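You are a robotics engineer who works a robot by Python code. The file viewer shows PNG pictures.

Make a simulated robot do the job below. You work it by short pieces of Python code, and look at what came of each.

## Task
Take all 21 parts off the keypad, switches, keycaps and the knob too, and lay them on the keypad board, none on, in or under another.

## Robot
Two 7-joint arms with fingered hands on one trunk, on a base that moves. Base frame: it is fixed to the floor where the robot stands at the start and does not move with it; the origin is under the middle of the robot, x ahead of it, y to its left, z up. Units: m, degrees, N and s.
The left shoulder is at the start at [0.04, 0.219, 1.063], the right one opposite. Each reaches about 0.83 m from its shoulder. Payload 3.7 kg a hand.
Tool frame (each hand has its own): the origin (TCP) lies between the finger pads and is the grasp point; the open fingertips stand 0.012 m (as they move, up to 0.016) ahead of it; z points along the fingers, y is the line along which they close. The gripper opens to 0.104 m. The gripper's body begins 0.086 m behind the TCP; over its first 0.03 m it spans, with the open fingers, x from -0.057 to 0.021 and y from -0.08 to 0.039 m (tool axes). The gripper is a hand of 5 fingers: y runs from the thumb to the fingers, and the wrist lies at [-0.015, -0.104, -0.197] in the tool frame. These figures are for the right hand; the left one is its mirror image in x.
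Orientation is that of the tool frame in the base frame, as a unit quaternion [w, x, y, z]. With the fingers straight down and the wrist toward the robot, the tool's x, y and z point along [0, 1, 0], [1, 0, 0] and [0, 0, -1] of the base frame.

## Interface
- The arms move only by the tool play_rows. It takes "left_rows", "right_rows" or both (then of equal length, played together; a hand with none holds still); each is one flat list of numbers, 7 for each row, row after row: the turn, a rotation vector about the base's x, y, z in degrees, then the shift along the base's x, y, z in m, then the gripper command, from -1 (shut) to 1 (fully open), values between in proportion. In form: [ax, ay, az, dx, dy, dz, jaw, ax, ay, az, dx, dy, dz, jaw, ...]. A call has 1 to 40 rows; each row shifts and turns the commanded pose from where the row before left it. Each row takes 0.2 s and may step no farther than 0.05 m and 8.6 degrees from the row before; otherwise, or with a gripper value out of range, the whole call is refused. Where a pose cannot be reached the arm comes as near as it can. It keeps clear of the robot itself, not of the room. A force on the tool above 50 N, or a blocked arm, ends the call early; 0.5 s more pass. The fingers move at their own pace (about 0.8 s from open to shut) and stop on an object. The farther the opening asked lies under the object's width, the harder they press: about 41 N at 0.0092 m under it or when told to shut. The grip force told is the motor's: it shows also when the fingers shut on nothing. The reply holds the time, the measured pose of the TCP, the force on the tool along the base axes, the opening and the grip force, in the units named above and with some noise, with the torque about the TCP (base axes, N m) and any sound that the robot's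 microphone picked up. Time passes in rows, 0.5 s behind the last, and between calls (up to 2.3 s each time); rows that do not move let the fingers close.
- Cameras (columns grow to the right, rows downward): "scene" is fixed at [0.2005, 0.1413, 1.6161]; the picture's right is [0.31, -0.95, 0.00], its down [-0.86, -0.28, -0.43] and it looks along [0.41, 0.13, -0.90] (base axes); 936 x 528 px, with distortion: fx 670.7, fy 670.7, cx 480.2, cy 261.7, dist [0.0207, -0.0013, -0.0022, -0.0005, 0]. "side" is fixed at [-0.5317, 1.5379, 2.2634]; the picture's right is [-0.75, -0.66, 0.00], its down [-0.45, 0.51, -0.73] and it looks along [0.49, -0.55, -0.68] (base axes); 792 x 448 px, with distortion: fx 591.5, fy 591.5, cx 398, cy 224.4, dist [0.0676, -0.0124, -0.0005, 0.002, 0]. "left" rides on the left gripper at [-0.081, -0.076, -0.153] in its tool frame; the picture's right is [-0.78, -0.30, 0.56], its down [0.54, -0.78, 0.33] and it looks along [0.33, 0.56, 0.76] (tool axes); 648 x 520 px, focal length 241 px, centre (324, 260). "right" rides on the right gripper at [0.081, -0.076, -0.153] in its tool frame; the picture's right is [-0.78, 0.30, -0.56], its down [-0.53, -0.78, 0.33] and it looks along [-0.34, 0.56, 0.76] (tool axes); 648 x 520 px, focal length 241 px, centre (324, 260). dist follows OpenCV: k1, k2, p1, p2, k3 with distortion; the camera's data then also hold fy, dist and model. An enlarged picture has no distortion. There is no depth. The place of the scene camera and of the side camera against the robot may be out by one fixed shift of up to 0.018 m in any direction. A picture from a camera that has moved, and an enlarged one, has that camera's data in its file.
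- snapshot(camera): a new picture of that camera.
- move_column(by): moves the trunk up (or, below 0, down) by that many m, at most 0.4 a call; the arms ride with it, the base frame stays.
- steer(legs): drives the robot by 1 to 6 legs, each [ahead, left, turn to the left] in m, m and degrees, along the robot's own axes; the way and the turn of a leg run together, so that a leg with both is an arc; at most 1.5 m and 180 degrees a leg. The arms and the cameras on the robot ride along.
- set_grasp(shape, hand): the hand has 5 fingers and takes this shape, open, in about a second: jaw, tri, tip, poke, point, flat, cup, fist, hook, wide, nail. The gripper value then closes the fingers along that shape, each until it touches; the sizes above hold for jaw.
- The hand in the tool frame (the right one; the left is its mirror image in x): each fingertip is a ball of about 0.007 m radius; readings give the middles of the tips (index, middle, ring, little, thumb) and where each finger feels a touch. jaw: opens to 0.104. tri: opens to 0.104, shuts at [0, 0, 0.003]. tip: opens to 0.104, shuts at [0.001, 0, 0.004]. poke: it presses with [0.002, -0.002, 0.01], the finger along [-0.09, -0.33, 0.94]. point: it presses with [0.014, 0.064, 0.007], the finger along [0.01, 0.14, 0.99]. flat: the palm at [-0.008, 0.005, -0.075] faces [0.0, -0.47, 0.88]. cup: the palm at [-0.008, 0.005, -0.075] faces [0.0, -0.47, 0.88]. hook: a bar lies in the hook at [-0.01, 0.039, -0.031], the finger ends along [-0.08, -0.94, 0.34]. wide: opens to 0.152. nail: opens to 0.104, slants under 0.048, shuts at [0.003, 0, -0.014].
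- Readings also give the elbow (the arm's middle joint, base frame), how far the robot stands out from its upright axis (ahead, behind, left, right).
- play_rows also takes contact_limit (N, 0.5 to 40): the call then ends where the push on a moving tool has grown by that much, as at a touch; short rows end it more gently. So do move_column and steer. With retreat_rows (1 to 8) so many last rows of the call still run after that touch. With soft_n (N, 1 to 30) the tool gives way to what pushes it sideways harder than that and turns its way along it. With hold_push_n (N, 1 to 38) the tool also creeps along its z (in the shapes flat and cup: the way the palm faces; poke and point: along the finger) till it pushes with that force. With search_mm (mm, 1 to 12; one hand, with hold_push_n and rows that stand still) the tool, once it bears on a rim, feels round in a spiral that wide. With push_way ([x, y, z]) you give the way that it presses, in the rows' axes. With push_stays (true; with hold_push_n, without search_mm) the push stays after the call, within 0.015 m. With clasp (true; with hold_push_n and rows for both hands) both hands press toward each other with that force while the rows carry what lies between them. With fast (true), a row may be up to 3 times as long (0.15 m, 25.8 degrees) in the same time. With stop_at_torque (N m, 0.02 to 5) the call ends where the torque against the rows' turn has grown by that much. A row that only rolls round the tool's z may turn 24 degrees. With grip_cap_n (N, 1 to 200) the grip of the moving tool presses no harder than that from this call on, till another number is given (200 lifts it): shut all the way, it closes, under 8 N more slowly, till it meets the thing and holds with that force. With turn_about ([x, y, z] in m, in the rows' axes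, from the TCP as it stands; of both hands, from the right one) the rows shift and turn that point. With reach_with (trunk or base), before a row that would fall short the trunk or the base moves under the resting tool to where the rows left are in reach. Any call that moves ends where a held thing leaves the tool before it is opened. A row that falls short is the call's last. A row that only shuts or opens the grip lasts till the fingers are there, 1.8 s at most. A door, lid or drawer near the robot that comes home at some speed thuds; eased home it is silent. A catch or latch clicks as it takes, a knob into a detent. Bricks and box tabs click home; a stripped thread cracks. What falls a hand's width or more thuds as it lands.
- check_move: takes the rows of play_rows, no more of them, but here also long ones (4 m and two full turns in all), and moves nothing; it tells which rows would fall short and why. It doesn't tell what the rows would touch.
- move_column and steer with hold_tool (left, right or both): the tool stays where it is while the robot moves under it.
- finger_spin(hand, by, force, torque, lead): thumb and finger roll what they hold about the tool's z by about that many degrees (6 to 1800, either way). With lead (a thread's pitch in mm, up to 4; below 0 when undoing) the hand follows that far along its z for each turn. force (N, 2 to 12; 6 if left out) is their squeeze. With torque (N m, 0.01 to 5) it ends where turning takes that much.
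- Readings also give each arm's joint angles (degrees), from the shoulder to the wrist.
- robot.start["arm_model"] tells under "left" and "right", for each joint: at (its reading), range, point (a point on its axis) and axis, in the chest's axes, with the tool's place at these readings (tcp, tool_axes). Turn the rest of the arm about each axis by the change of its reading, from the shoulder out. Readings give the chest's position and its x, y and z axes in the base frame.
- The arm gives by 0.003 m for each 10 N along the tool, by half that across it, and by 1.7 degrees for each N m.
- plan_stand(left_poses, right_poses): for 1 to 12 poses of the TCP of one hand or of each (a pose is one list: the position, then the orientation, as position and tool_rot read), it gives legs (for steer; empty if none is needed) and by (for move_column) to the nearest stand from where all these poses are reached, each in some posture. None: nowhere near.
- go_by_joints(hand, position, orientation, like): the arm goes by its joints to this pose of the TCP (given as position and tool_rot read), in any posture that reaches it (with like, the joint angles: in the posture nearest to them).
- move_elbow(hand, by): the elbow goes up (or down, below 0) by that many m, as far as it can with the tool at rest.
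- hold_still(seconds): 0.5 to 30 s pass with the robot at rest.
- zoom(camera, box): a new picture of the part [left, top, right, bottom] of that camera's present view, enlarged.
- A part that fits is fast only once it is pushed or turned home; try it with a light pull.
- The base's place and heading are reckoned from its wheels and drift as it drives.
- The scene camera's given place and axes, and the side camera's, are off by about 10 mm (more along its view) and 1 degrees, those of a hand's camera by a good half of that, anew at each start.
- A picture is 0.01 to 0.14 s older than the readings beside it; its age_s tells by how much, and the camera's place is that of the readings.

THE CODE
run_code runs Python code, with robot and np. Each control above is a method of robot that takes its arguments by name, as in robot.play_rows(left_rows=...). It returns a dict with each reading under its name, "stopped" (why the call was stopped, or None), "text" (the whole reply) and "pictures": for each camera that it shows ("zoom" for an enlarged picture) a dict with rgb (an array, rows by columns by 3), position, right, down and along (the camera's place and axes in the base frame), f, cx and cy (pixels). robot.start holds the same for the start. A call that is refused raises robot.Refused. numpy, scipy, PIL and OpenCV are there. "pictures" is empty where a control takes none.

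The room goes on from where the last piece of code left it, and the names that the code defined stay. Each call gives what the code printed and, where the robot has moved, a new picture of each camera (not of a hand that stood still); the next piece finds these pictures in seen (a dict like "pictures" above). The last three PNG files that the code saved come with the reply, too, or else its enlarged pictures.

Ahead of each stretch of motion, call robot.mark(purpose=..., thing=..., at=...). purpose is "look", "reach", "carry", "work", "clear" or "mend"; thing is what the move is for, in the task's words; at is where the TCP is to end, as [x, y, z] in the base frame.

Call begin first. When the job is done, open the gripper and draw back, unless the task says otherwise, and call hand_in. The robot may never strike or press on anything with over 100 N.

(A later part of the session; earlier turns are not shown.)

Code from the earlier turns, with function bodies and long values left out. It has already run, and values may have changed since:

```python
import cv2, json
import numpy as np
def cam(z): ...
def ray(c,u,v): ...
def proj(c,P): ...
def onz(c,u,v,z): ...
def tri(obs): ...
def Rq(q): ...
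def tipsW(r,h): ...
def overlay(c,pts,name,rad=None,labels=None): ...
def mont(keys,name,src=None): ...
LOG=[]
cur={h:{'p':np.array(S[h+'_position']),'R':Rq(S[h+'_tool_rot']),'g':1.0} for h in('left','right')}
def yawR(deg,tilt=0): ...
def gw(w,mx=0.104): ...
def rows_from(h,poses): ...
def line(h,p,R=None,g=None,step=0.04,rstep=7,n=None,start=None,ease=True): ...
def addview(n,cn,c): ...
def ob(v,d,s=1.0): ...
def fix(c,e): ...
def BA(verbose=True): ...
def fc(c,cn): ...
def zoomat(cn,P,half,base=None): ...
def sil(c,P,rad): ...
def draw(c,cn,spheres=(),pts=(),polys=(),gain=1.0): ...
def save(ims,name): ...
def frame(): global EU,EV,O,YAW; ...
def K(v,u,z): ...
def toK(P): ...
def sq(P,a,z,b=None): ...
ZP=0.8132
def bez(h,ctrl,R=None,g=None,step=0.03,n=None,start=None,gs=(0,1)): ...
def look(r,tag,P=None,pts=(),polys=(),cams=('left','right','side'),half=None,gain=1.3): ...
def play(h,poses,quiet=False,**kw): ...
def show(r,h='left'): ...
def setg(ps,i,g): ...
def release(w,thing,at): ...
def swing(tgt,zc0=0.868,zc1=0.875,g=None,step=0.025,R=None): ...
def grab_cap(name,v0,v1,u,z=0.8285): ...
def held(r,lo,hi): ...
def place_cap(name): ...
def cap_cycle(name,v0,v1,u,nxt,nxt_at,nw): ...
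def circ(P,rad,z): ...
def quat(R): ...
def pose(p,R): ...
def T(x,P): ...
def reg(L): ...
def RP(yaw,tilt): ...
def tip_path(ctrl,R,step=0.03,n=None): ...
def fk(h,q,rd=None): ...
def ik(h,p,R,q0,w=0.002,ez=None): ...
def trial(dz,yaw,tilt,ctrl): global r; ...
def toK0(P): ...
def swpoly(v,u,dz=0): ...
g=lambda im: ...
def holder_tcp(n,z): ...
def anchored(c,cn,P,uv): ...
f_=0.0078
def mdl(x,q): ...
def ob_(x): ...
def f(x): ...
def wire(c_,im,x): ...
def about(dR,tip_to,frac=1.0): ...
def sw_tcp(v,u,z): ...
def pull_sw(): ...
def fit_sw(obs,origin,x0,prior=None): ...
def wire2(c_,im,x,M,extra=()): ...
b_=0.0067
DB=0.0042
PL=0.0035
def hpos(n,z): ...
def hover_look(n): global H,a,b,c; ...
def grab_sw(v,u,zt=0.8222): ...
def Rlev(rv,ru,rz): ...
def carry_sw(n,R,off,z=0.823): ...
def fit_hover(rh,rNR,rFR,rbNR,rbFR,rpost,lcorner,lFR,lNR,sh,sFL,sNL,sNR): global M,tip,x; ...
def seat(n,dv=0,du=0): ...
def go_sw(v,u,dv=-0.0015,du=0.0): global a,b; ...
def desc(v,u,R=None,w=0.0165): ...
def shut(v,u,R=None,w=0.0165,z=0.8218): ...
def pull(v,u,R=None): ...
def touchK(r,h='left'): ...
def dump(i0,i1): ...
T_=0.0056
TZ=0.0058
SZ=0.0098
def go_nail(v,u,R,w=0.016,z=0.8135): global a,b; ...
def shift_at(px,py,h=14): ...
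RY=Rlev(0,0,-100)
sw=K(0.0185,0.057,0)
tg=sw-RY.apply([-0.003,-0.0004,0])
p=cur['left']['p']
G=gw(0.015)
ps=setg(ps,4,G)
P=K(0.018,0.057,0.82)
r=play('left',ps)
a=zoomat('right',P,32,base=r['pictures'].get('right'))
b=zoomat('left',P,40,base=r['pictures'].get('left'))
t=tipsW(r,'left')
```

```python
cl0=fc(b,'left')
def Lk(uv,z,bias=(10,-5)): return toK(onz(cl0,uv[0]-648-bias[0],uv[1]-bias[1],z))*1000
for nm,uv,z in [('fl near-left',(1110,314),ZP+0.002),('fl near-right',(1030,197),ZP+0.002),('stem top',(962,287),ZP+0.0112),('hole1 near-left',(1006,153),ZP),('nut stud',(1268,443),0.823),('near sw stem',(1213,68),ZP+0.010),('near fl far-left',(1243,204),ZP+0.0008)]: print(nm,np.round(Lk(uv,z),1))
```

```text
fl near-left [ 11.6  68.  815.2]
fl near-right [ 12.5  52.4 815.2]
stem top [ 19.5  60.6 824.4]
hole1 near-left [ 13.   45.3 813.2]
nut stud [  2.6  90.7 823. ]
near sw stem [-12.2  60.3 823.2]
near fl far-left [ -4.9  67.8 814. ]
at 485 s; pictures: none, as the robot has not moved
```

```python
vv,uu=0.0207,0.0578
r=play('left',[(K(vv,uu,z),RY,G) for z in (0.812,0.809,0.8065,0.805,0.8035)],contact_limit=4);touchK(r)
ok=r['left_position'][2]<0.8068 and not r.get('heard')
if ok:
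    z=max(0.803,min(0.8035,cur['left']['p'][2]-0.001))
    r=play('left',[(K(vv,uu,z),RY,-1)]*3,grip_cap_n=2.2);touchK(r)
P=K(0.02,0.06,0.819)
a=zoomat('right',P,30,base=r['pictures'].get('right'));b=zoomat('left',P,36,base=r['pictures'].get('left'))
save([g(a['rgb']),g(b['rgb'])],'a.png')
```

```text
t 490.7 K [ 21.   58.  804.6] cmd [ 20.7  57.8 804.6] rv [  0.1   0.1 -99.9] F [0.4, 0.1, 3.2] M [-0.01, 0.0, 0.03] w 0.015 ff 0.2 {'left_touch': [[-0.0066, 0.0128, -0.0076], None, None, None, [-0.0002, -0.012, -0.007]]} STOP stopped in row 5 (left hand): the force on the tool changed by as much as was asked; the commanded pose now lies on the row's line, as far along as the tool got
tips [[15.2, 43.5, 818.3], [21.7, 74.3, 819.5]] touch [(0, [12.3, 46.5, 812.2]), (4, [22.8, 69.9, 811.6])]
t 491.7 K [ 21.1  57.8 804.2] cmd [ 20.7  57.8 803.5] rv [  0.1   0.1 -99.9] F [2.4, -1.4, 6.4] M [-0.23, 0.06, 0.07] w 0.0098 ff 2.3 {} 
tips [[16.9, 47.0, 817.9], [21.0, 70.9, 820.0]] touch []
at 492 s; pictures: scene, left, side, a.png
```

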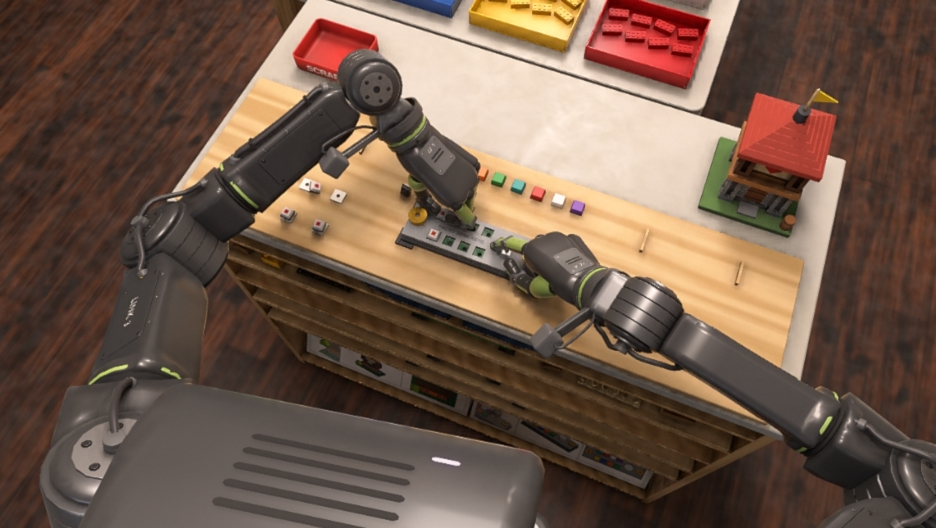

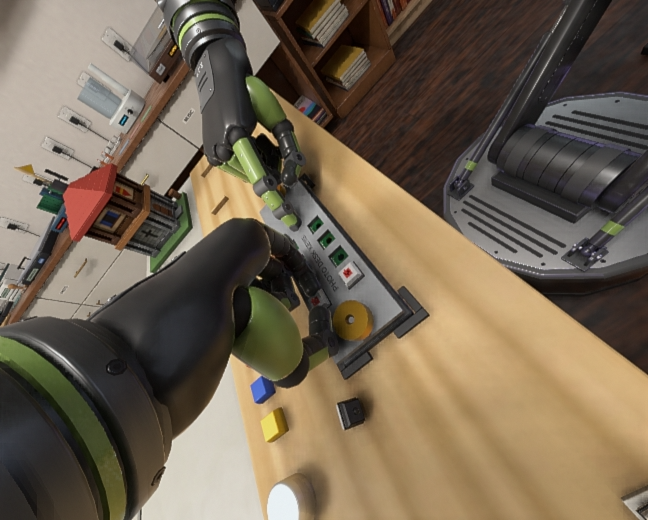

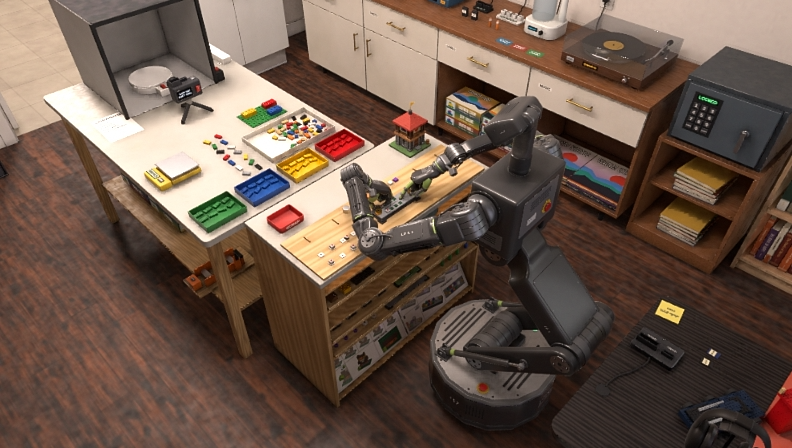

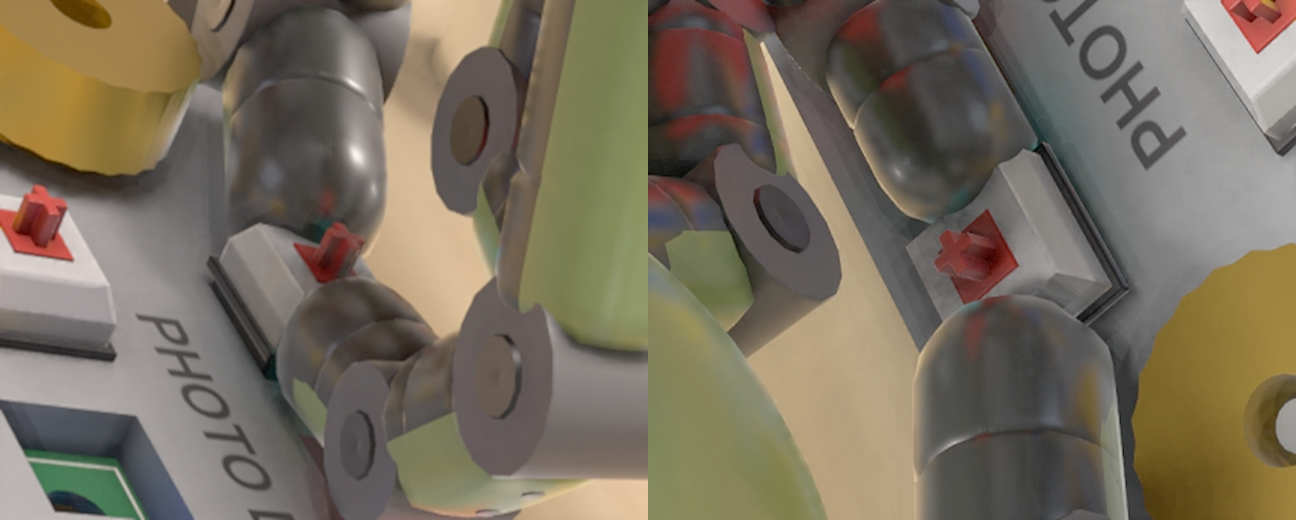

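```python
P=K(0.0198,0.0604,0.818)
a=zoomat('right',P,30);b=zoomat('left',P,30)
save([g(a['rgb']),g(b['rgb'])],'a.png')
s=robot.snapshot(camera='scene')['pictures']['scene']
save([s['rgb']],'b.png')
c=zoomat('side',K(0.03,0.15,0.8),90)
save([g(c['rgb'])],'c.png')
```

```text
at 492 s; pictures: a.png, b.png, c.png
```

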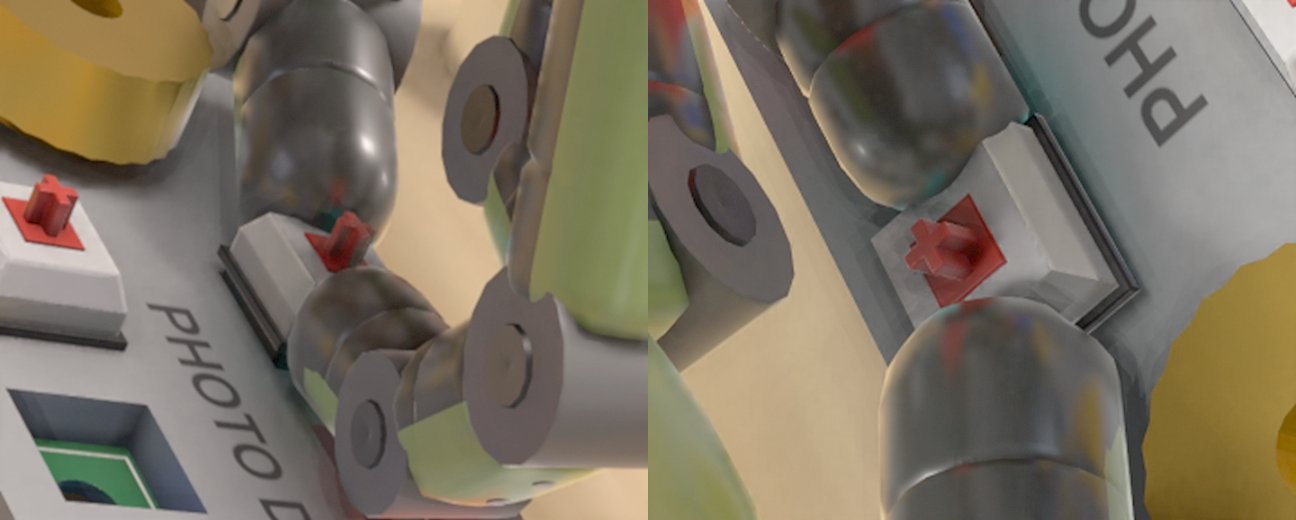

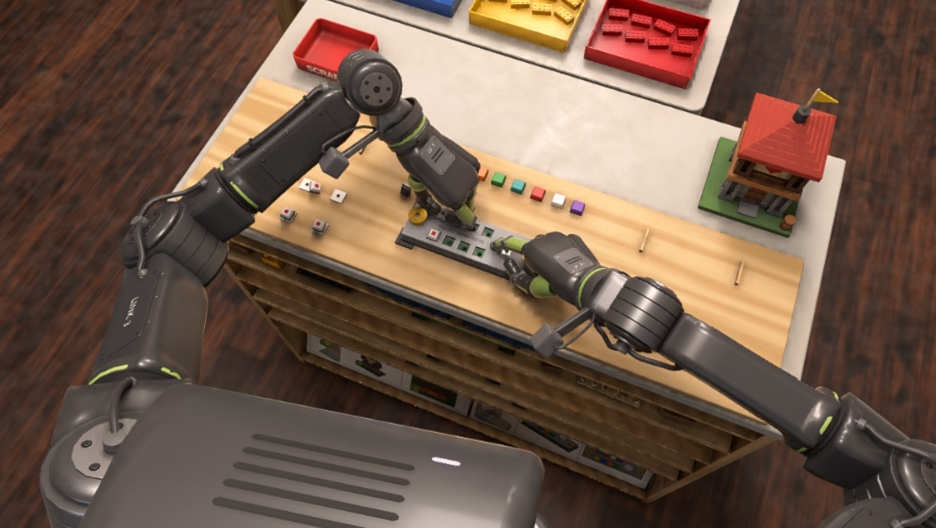

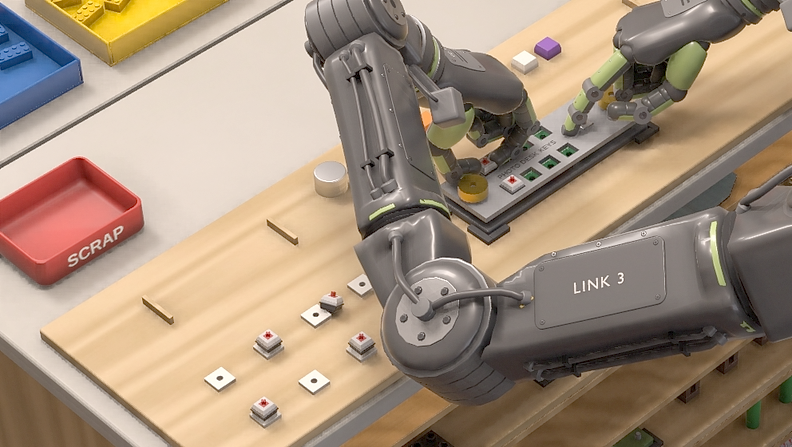

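```python
robot.mark(purpose='carry',thing='switch',at=list(K(vv,uu,0.821)))
R=cur['left']['R']
ps=[(K(vv,uu,z),R,-1) for z in (0.8045,0.806,0.8078,0.810,0.813,0.817,0.821)]
r=play('left',ps,grip_cap_n=1.5);touchK(r);dump(len(LOG)-1,len(LOG))
P=K(0.0198,0.0604,0.828)
a=zoomat('right',P,36);b=zoomat('left',P,36)
save([g(a['rgb']),g(b['rgb'])],'a.png')
```

```text
t 493.7 K [ 21.2  57.2 821.3] cmd [ 20.7  57.8 821. ] rv [  0.2   0.2 -99.9] F [-0.8, 0.0, 0.9] M [0.02, 0.01, 0.0] w 0.0001 ff 0.1 {} 
tips [[16.4, 53.5, 835.1], [21.1, 66.6, 837.4]] touch []
198 493.7 [21.2, 57.2, 821.3] [0.0, 0.0, -100.0] F [-0.8, 0.0, 0.9] w 0.1 ff 0.1 I [-4.1, 4.5, -13.8] T [-1.8, -9.3, -16.1]
at 494 s; pictures: scene, left, side, a.png
```

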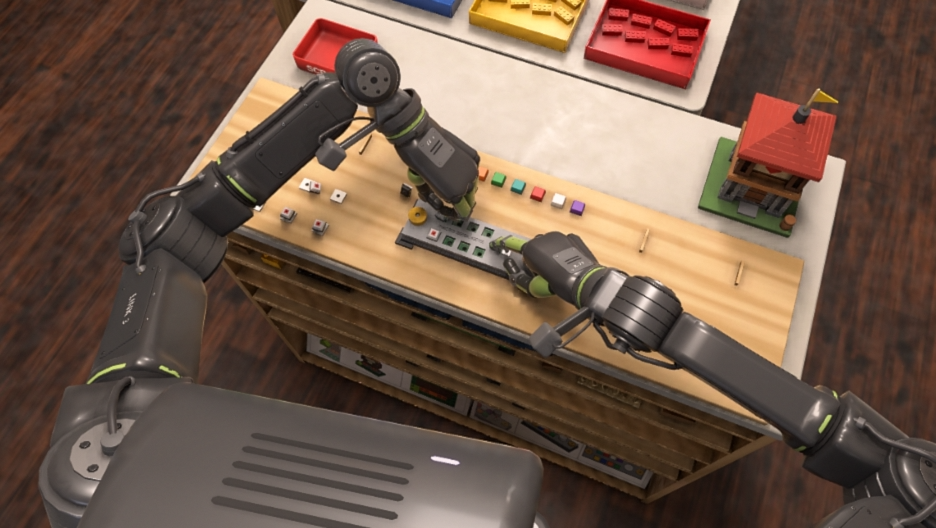

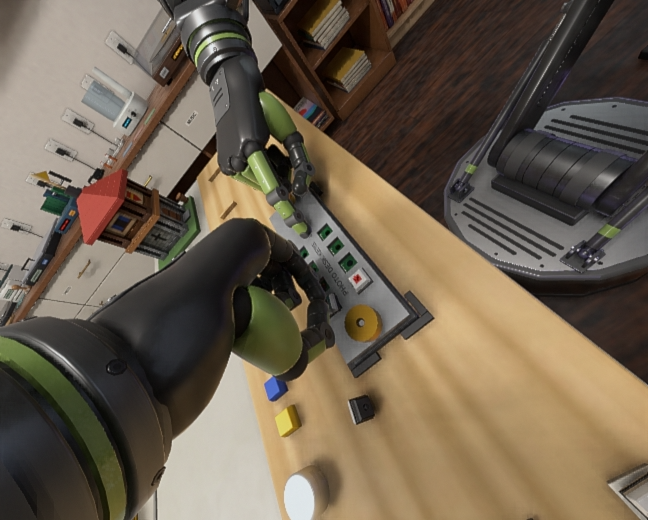

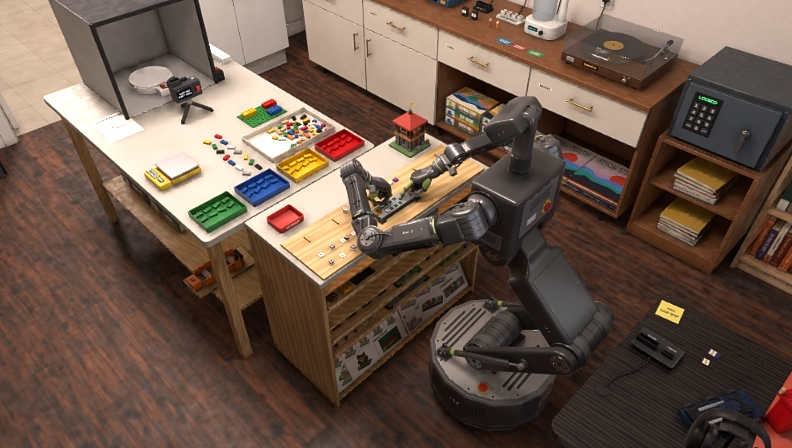

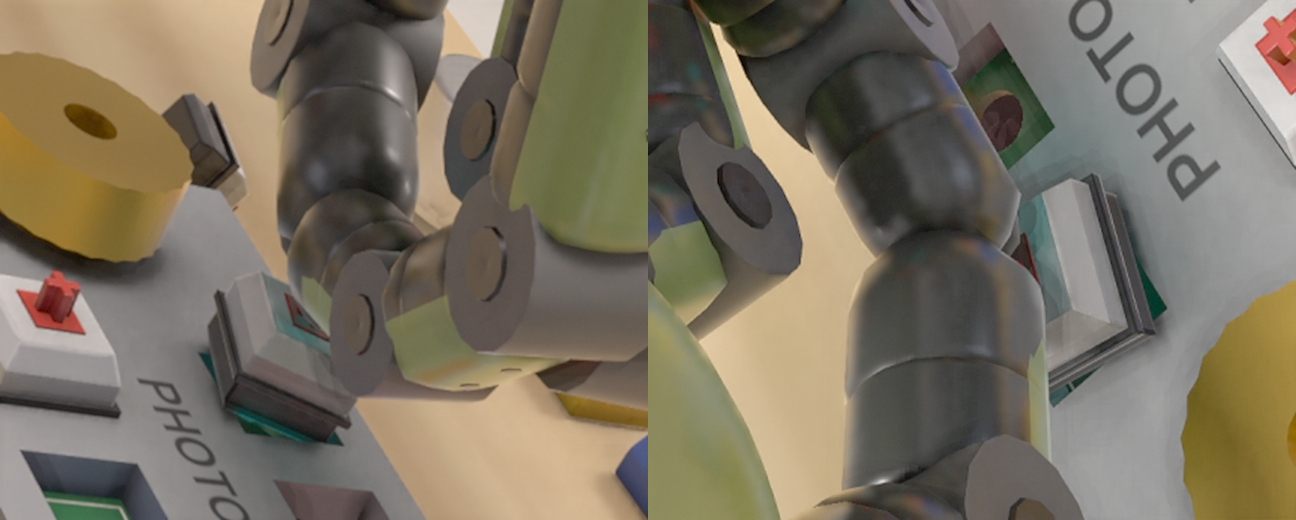

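```python
robot.mark(purpose='mend',thing='switch',at=list(K(vv,uu,0.822)))
R=cur['left']['R']
r=play('left',[(K(vv,uu,0.8225),R,gw(0.020))]*2);touchK(r)
if r['stopped']:
    r=play('left',[(K(vv,uu,0.8225),R,gw(0.020))]*2);touchK(r)
P=K(0.0198,0.0604,0.820)
a=zoomat('right',P,24);b=zoomat('left',P,24)
save([g(a['rgb']),g(b['rgb'])],'a.png')
c=zoomat('side',P,14);d=zoomat('scene',P,24)
save([g(c['rgb']),g(d['rgb'])],'b.png')
print(T_,TZ,SZ,DB,PL)
```

```text
t 494.9 K [ 21.   59.5 822.4] cmd [ 20.7  57.8 822.5] rv [  0.2   0.2 -99.9] F [-0.1, 0.0, 0.8] M [0.02, 0.0, 0.02] w 0.0195 ff 0.3 {} 
tips [[15.3, 43.4, 836.4], [20.9, 77.7, 837.2]] touch []
0.0056 0.0058 0.0098 0.0042 0.0035
at 495 s; pictures: scene, left, side, a.png, b.png
```

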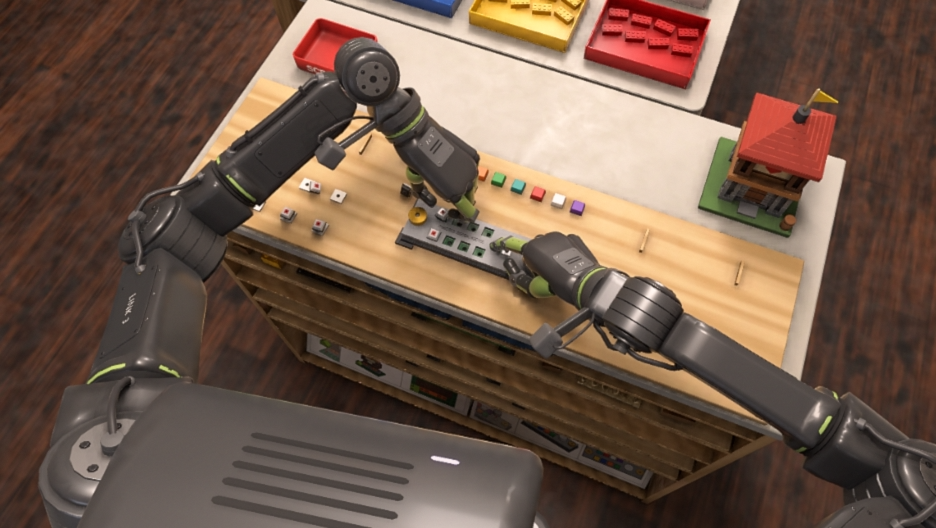

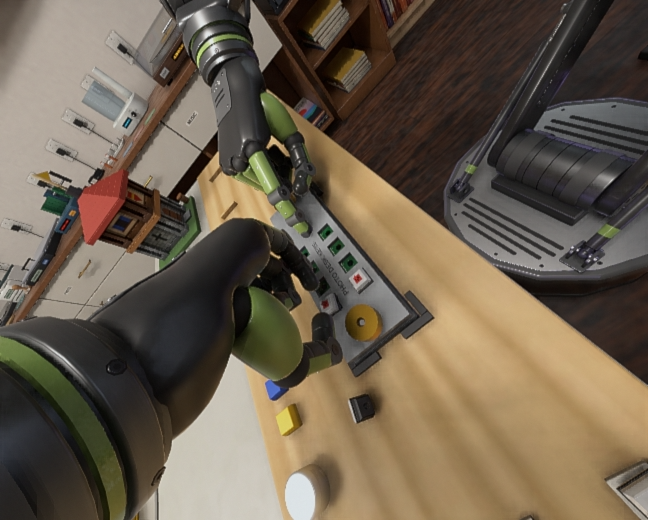

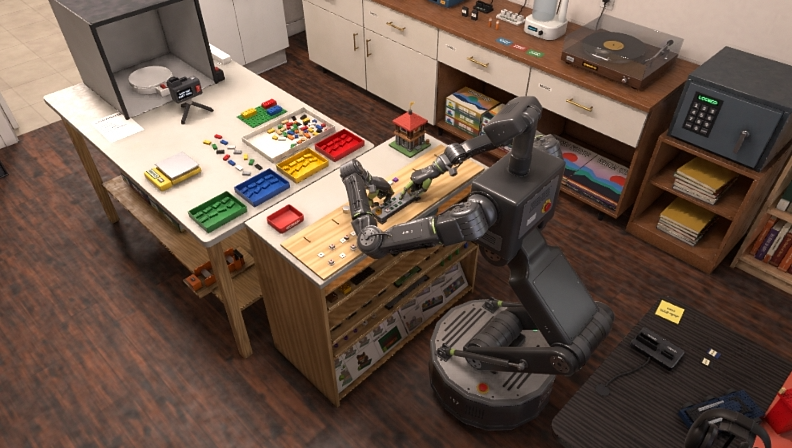

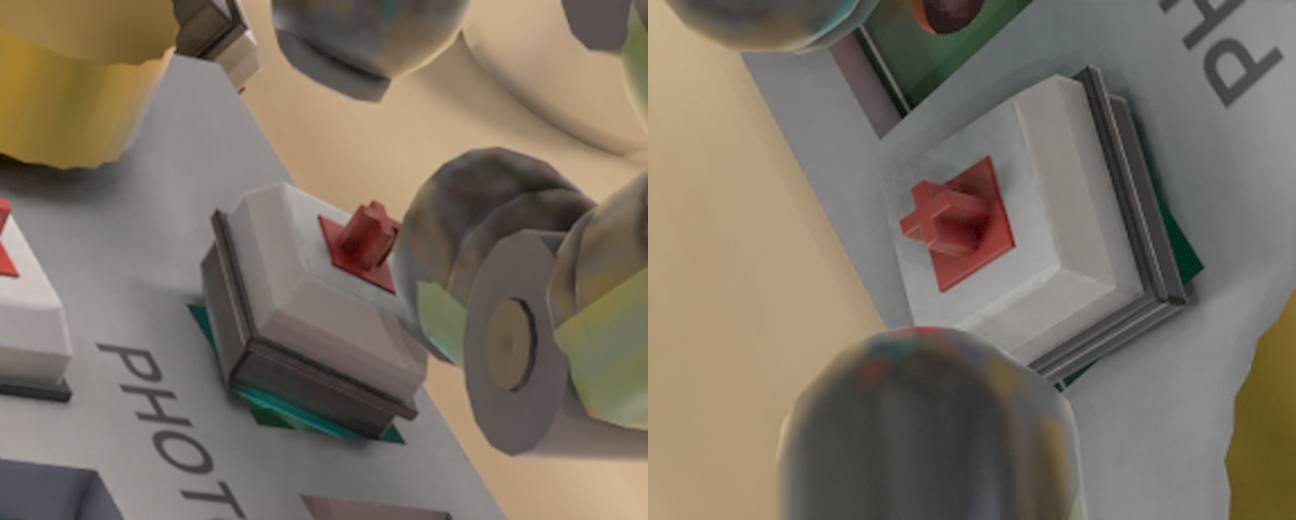

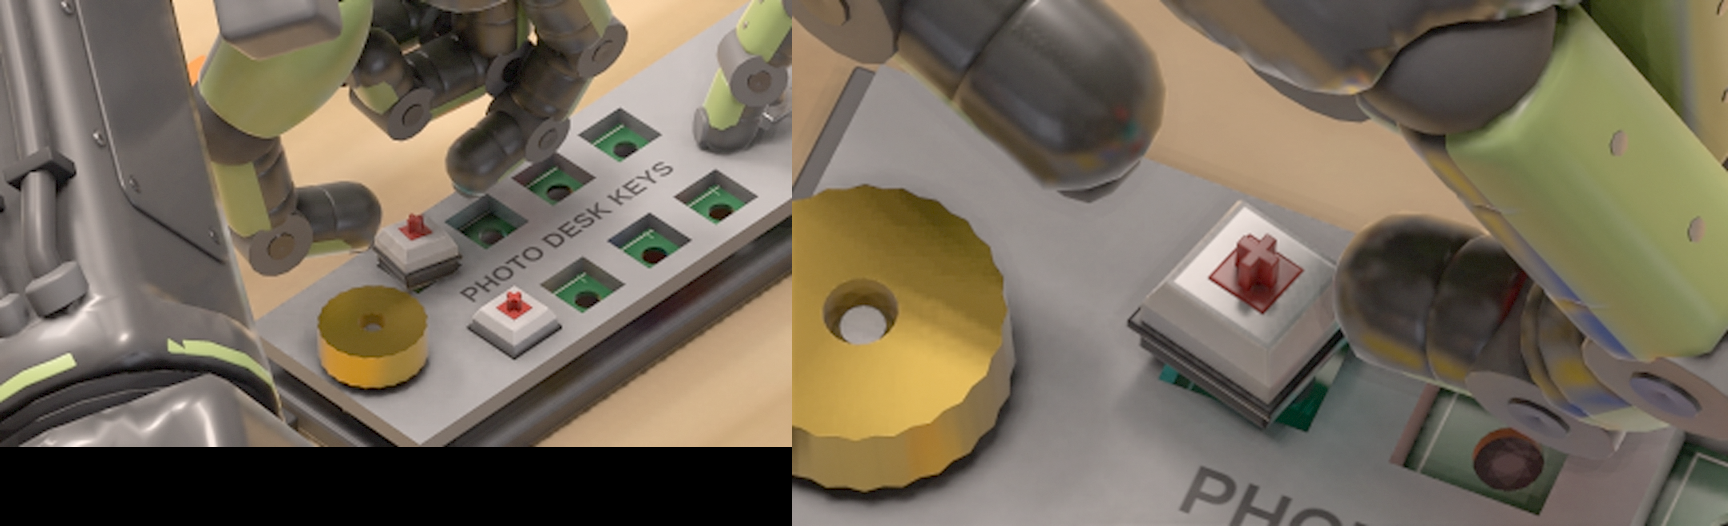

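```python
print(f_,b_)
hc=onz(fc(b,'left'),555,267,ZP);print(toK(hc)*1000)
ca=anchored(a,'right',hc,(188,305));cb=fc(b,'left');cd=anchored(d,'scene',hc,(367,376))
obs=[(ca,(-f_,f_,0),(214,222),3),(ca,(-f_,-f_,0),(245,348),3),(ca,(f_,-f_,0),(414,419),3),(ca,(0,0,SZ),(381,218),3),
(cb,(-f_,-f_,0),(453,68),3),(cb,(-f_,f_,0),(538,305),3),(cb,(0,0,SZ),(277,215),3),
(cd,(-f_,f_,0),(336,325),3),(cd,(-f_,-f_,0),(475,424),3),(cd,(0,0,SZ),(466,248),3)]
org=K(0.0198,0.0604,ZP)
x,tip,M=fit_sw(obs,org,[0,0,0.004,0,0,-0.2])
print(toK(M(x,np.zeros(3)))*1000)
save([wire2(ca,a['rgb'],x,M),wire2(cb,b['rgb'],x,M)],'a.png')
```

```text
0.0078 0.0067
[ 10.0594  66.4226 813.2   ]
centre [-3.0112 -0.1917  4.4032] rot [  2.2713   5.8476 -13.9464] post [-3.7509  0.205  -3.2509] res [-1.   0.3 -0.1 -0.2 -0.4  0.  -1.1  1.3 -1.1 -0.  -5.9  0.   0.7 -0.5 -0.4 -0.8  0.3 -2.4 -0.7  0.2]
[ 16.7888  60.2083 817.6032]
at 495 s; pictures: a.png
```

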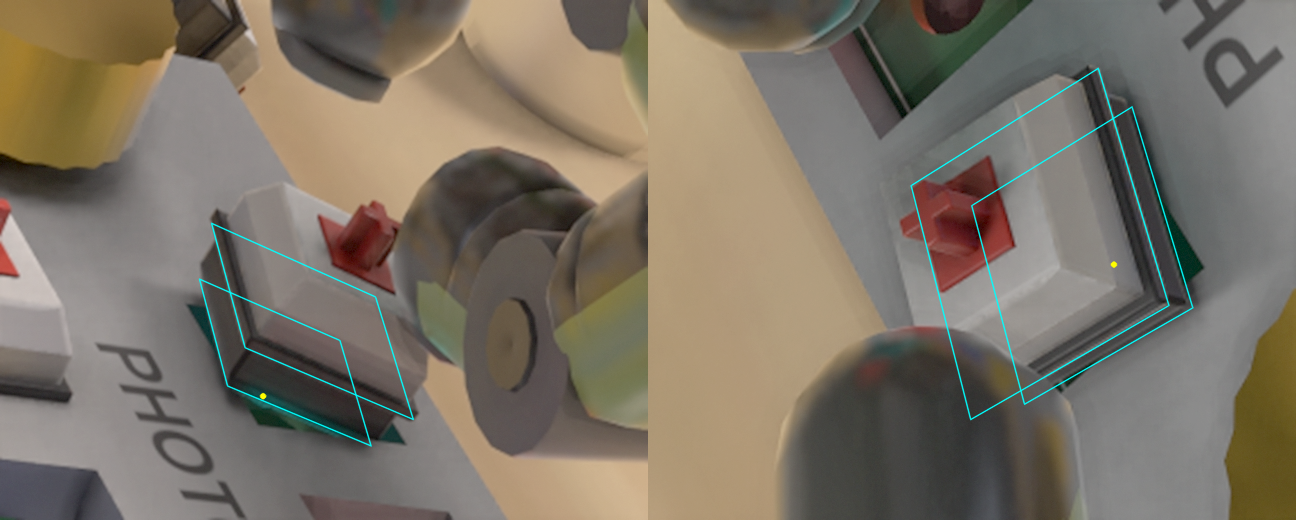

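```python
t=tipsW(LOG[-1],'left')
def dr(c_,im,sp=(),pts=(),polys=()):
    im=g(im).copy()
    for P_,rad in sp: cv2.polylines(im,[np.round(sil(c_,P_,rad)*16).astype(np.int32)],True,(255,0,255),1,cv2.LINE_AA,4)
    for P_ in pts: cv2.circle(im,tuple(int(x) for x in np.round(proj(c_,P_)*16)),32,(255,0,0),-1,cv2.LINE_AA,4)
    for pl in polys: cv2.polylines(im,[np.round(proj(c_,pl)*16).astype(np.int32)],True,(0,255,255),1,cv2.LINE_AA,4)
    return im
sp=[(t[0],0.0072),(t[4],0.0082)]
b2=zoomat('left',P,44);a2=zoomat('right',P,44)
ca2=fc(a2,'right');ca2=dict(ca2);ca2['position']=ca['position']
save([dr(ca2,a2['rgb'],sp),dr(fc(b2,'left'),b2['rgb'],sp)],'a.png')
save([dr(cd,d['rgb'],sp)],'b.png')
```

```text
at 495 s; pictures: a.png, b.png
```

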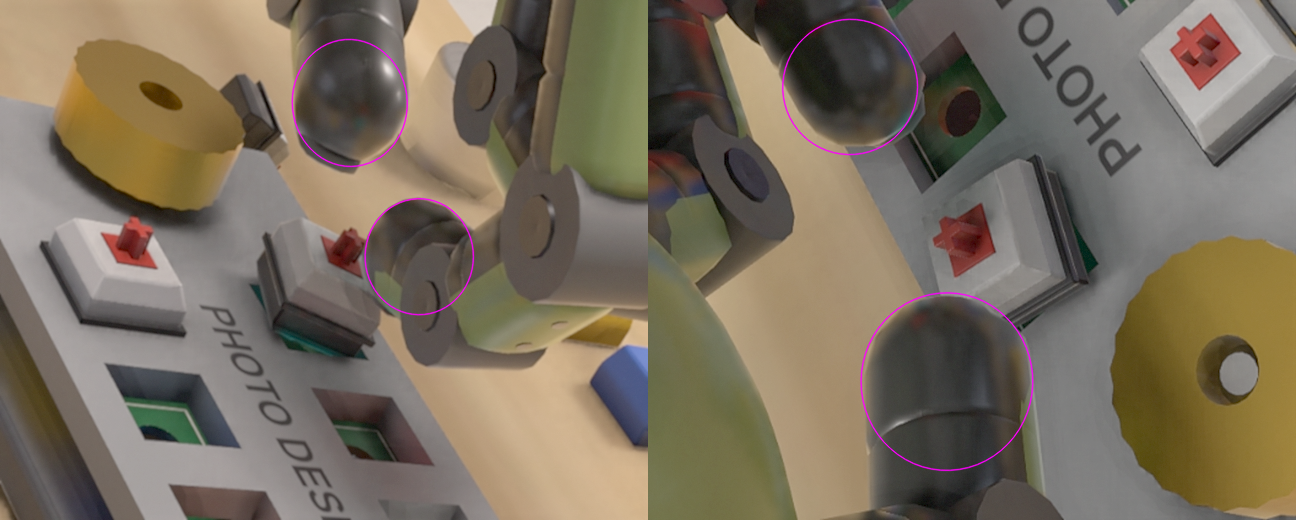

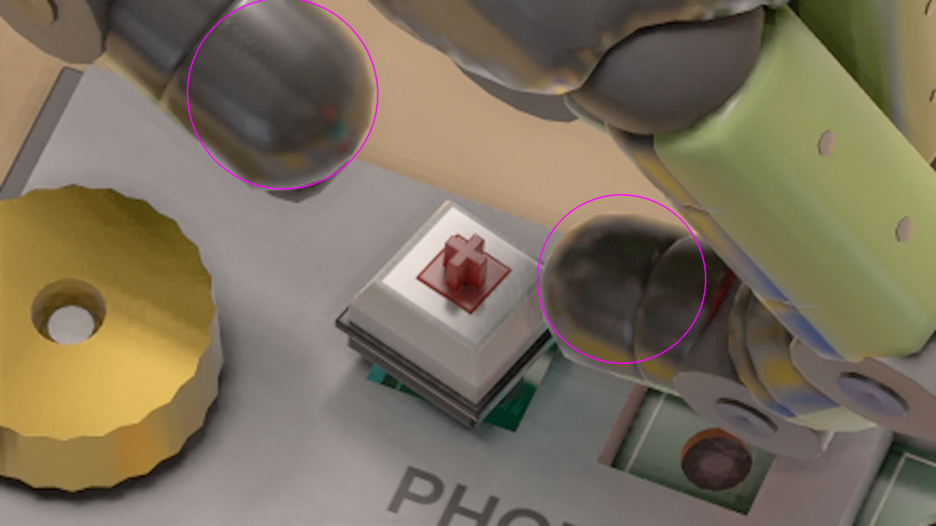

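```python
vv,uu=0.0193,0.0572
R=cur['left']['R']
robot.mark(purpose='mend',thing='switch',at=list(K(vv,uu,0.8068)))
ps=[(K(vv,uu,z),R,gw(0.019)) for z in (0.818,0.813,0.809,0.8068)]
r=play('left',ps,contact_limit=3);touchK(r)
P=K(0.017,0.0604,0.820)
a=zoomat('right',P,30);b=zoomat('left',P,30)
save([g(a['rgb']),g(b['rgb'])],'a.png')
```

```text
t 496.2 K [ 19.7  58.1 806.9] cmd [ 19.3  57.2 806.8] rv [  0.2   0.2 -99.9] F [-0.8, 0.0, 0.7] M [-0.02, -0.03, 0.03] w 0.0195 ff 0.0 {} 
tips [[14.0, 42.0, 820.9], [19.6, 76.3, 821.7]] touch []
at 496 s; pictures: scene, left, side, a.png
```

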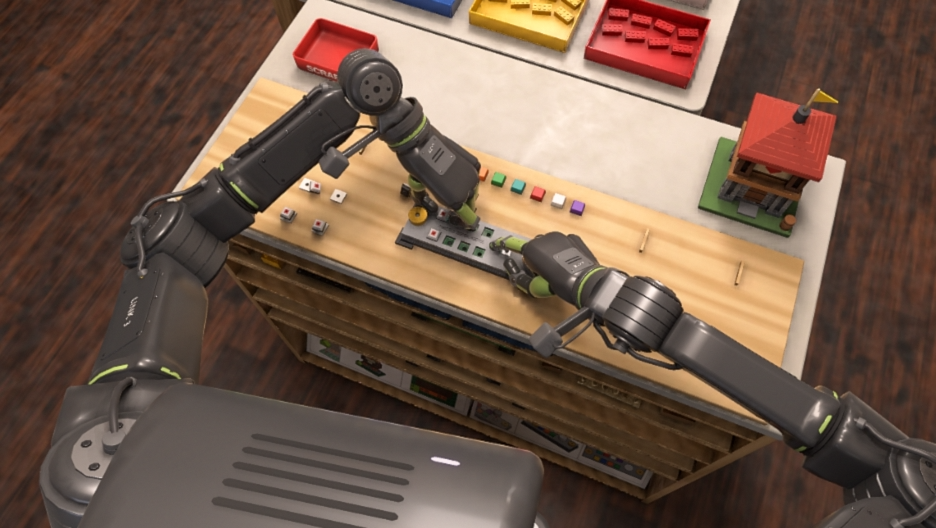

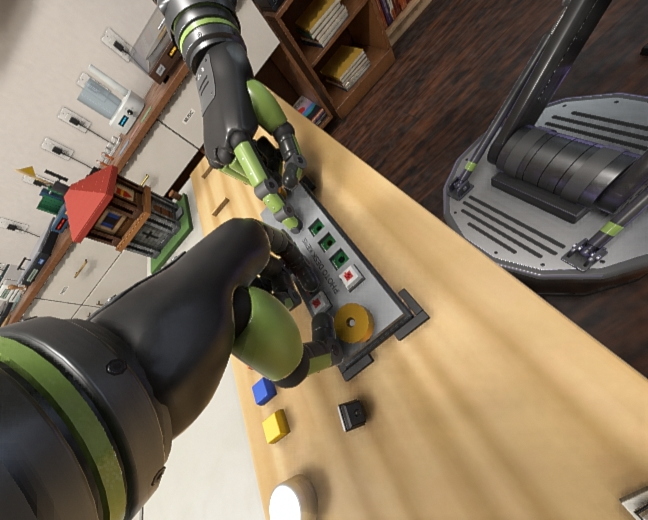

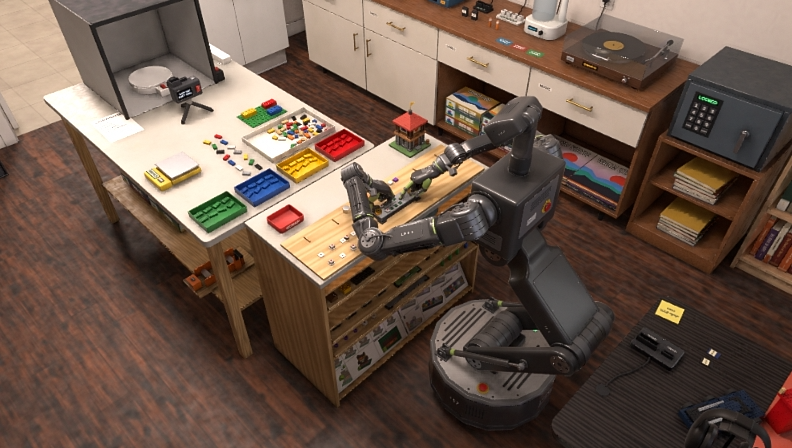

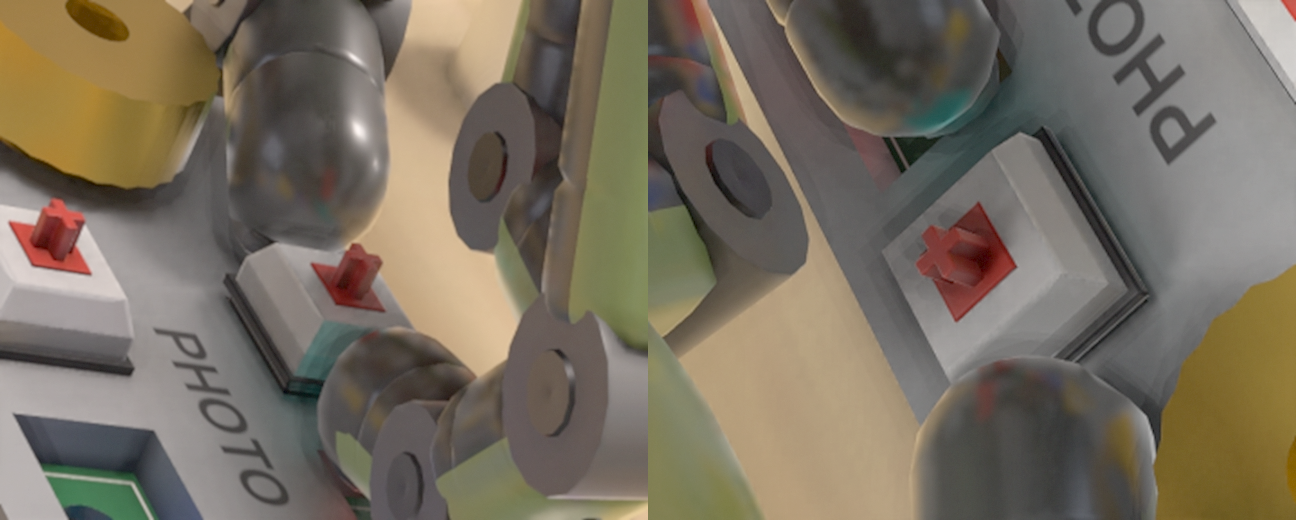

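```python
vv,uu=0.0190,0.0572
robot.mark(purpose='mend',thing='switch',at=list(K(vv,uu,0.8035)))
ps=[(K(vv,uu,z),R,gw(0.019)) for z in (0.805,0.8035)]
r=play('left',ps,contact_limit=6);touchK(r)
r=play('left',[(K(vv,uu,0.8035),R,-1)]*3,grip_cap_n=2.2);touchK(r);dump(len(LOG)-1,len(LOG))
a=zoomat('right',P,26);b=zoomat('left',P,26)
save([g(a['rgb']),g(b['rgb'])],'a.png')
```

```text
t 497.8 K [ 19.5  57.8 804.7] cmd [ 19.   57.2 804.7] rv [  0.1   0.1 -99.8] F [1.5, -1.6, 2.1] M [0.06, 0.09, -0.01] w 0.0192 ff 0.0 {'left_touch': [[-0.0052, 0.0123, -0.0074], None, None, None, None]} STOP stopped in row 2 (left hand): the force on the tool changed by as much as was asked; the commanded pose now lies on the row's line, as far along as the tool got
tips [[13.9, 41.7, 818.8], [19.4, 76.0, 819.4]] touch [(0, [12.3, 46.6, 812.1])]
t 499.0 K [ 20.7  57.  803.2] cmd [ 19.   57.2 803.5] rv [  0.1   0.1 -99.8] F [3.1, -1.7, 5.3] M [-0.11, 0.02, 0.11] w 0.0096 ff 2.4 {} 
tips [[15.6, 47.1, 817.3], [20.3, 70.8, 818.0]] touch []
202 499.0 [20.7, 57.0, 803.2] [0.0, 0.0, -100.0] F [3.1, -1.7, 5.3] w 9.6 ff 2.4 I [-3.4, 10.6, -14.1] T [-2.8, -13.5, -14.8]
at 502 s; pictures: scene, left, side, a.png
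```

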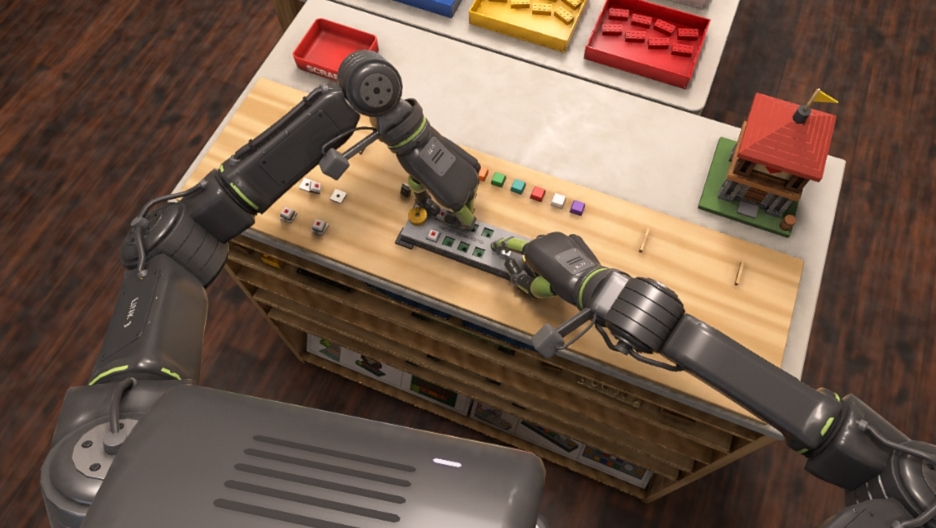

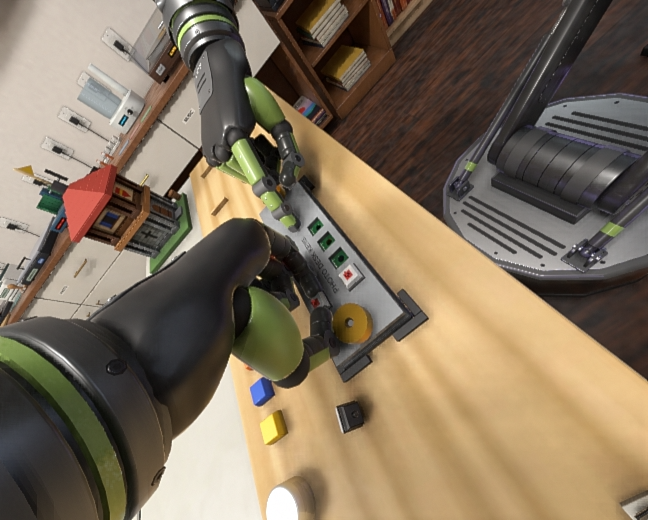

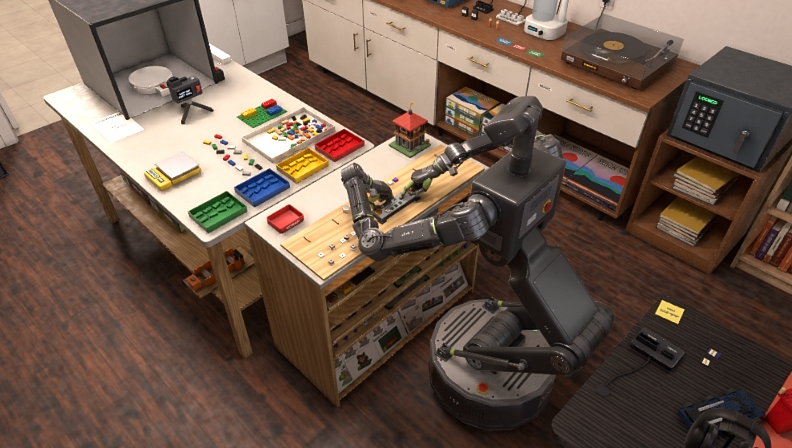

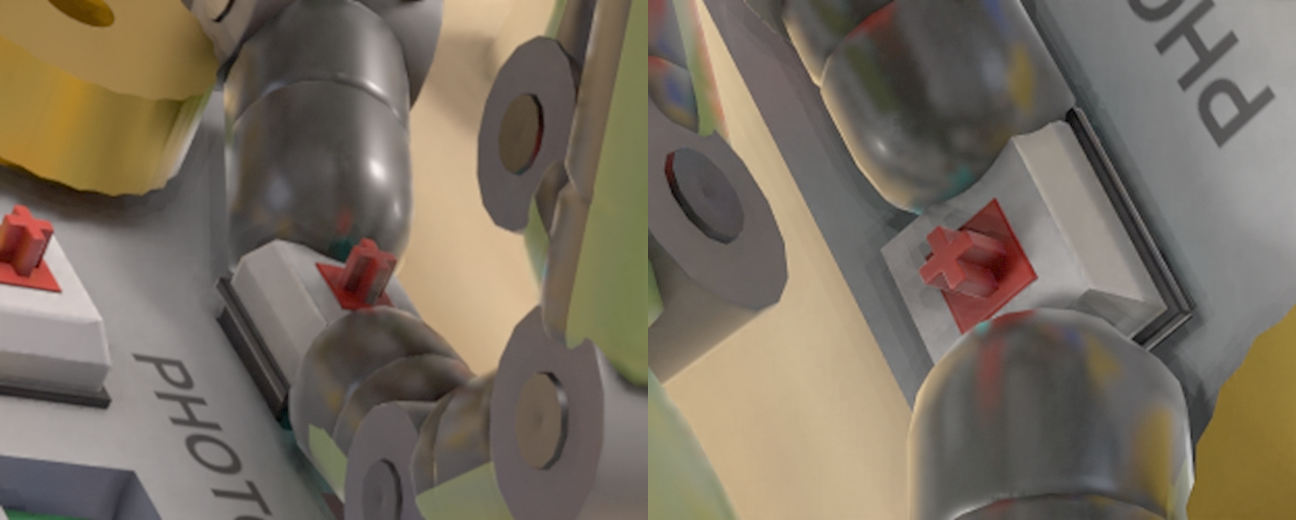

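```python
robot.mark(purpose='carry',thing='switch',at=list(K(vv,uu,0.817)))
vv=0.0198
ps=[(K(vv,uu,z),R,-1) for z in (0.8045,0.806,0.8078,0.810,0.8125)]
r=play('left',ps,grip_cap_n=1.6);touchK(r);dump(len(LOG)-1,len(LOG))
P=K(0.017,0.0604,0.824)
a=zoomat('right',P,30);b=zoomat('left',P,30)
save([g(a['rgb']),g(b['rgb'])],'a.png')
```

```text
t 504.2 K [ 21.1  57.2 813.1] cmd [ 19.8  57.2 812.5] rv [  0.2   0.2 -99.9] F [0.5, -1.4, -0.3] M [-0.01, 0.01, 0.02] w 0.0015 ff 0.1 {} 
tips [[15.9, 51.4, 826.0], [20.6, 68.0, 827.5]] touch []
203 504.2 [21.1, 57.2, 813.1] [0.0, 0.0, -100.0] F [0.5, -1.4, -0.3] w 1.5 ff 0.1 I [-4.2, 6.6, -12.9] T [-2.4, -10.6, -14.4]
at 504 s; pictures: scene, left, side, a.png
```

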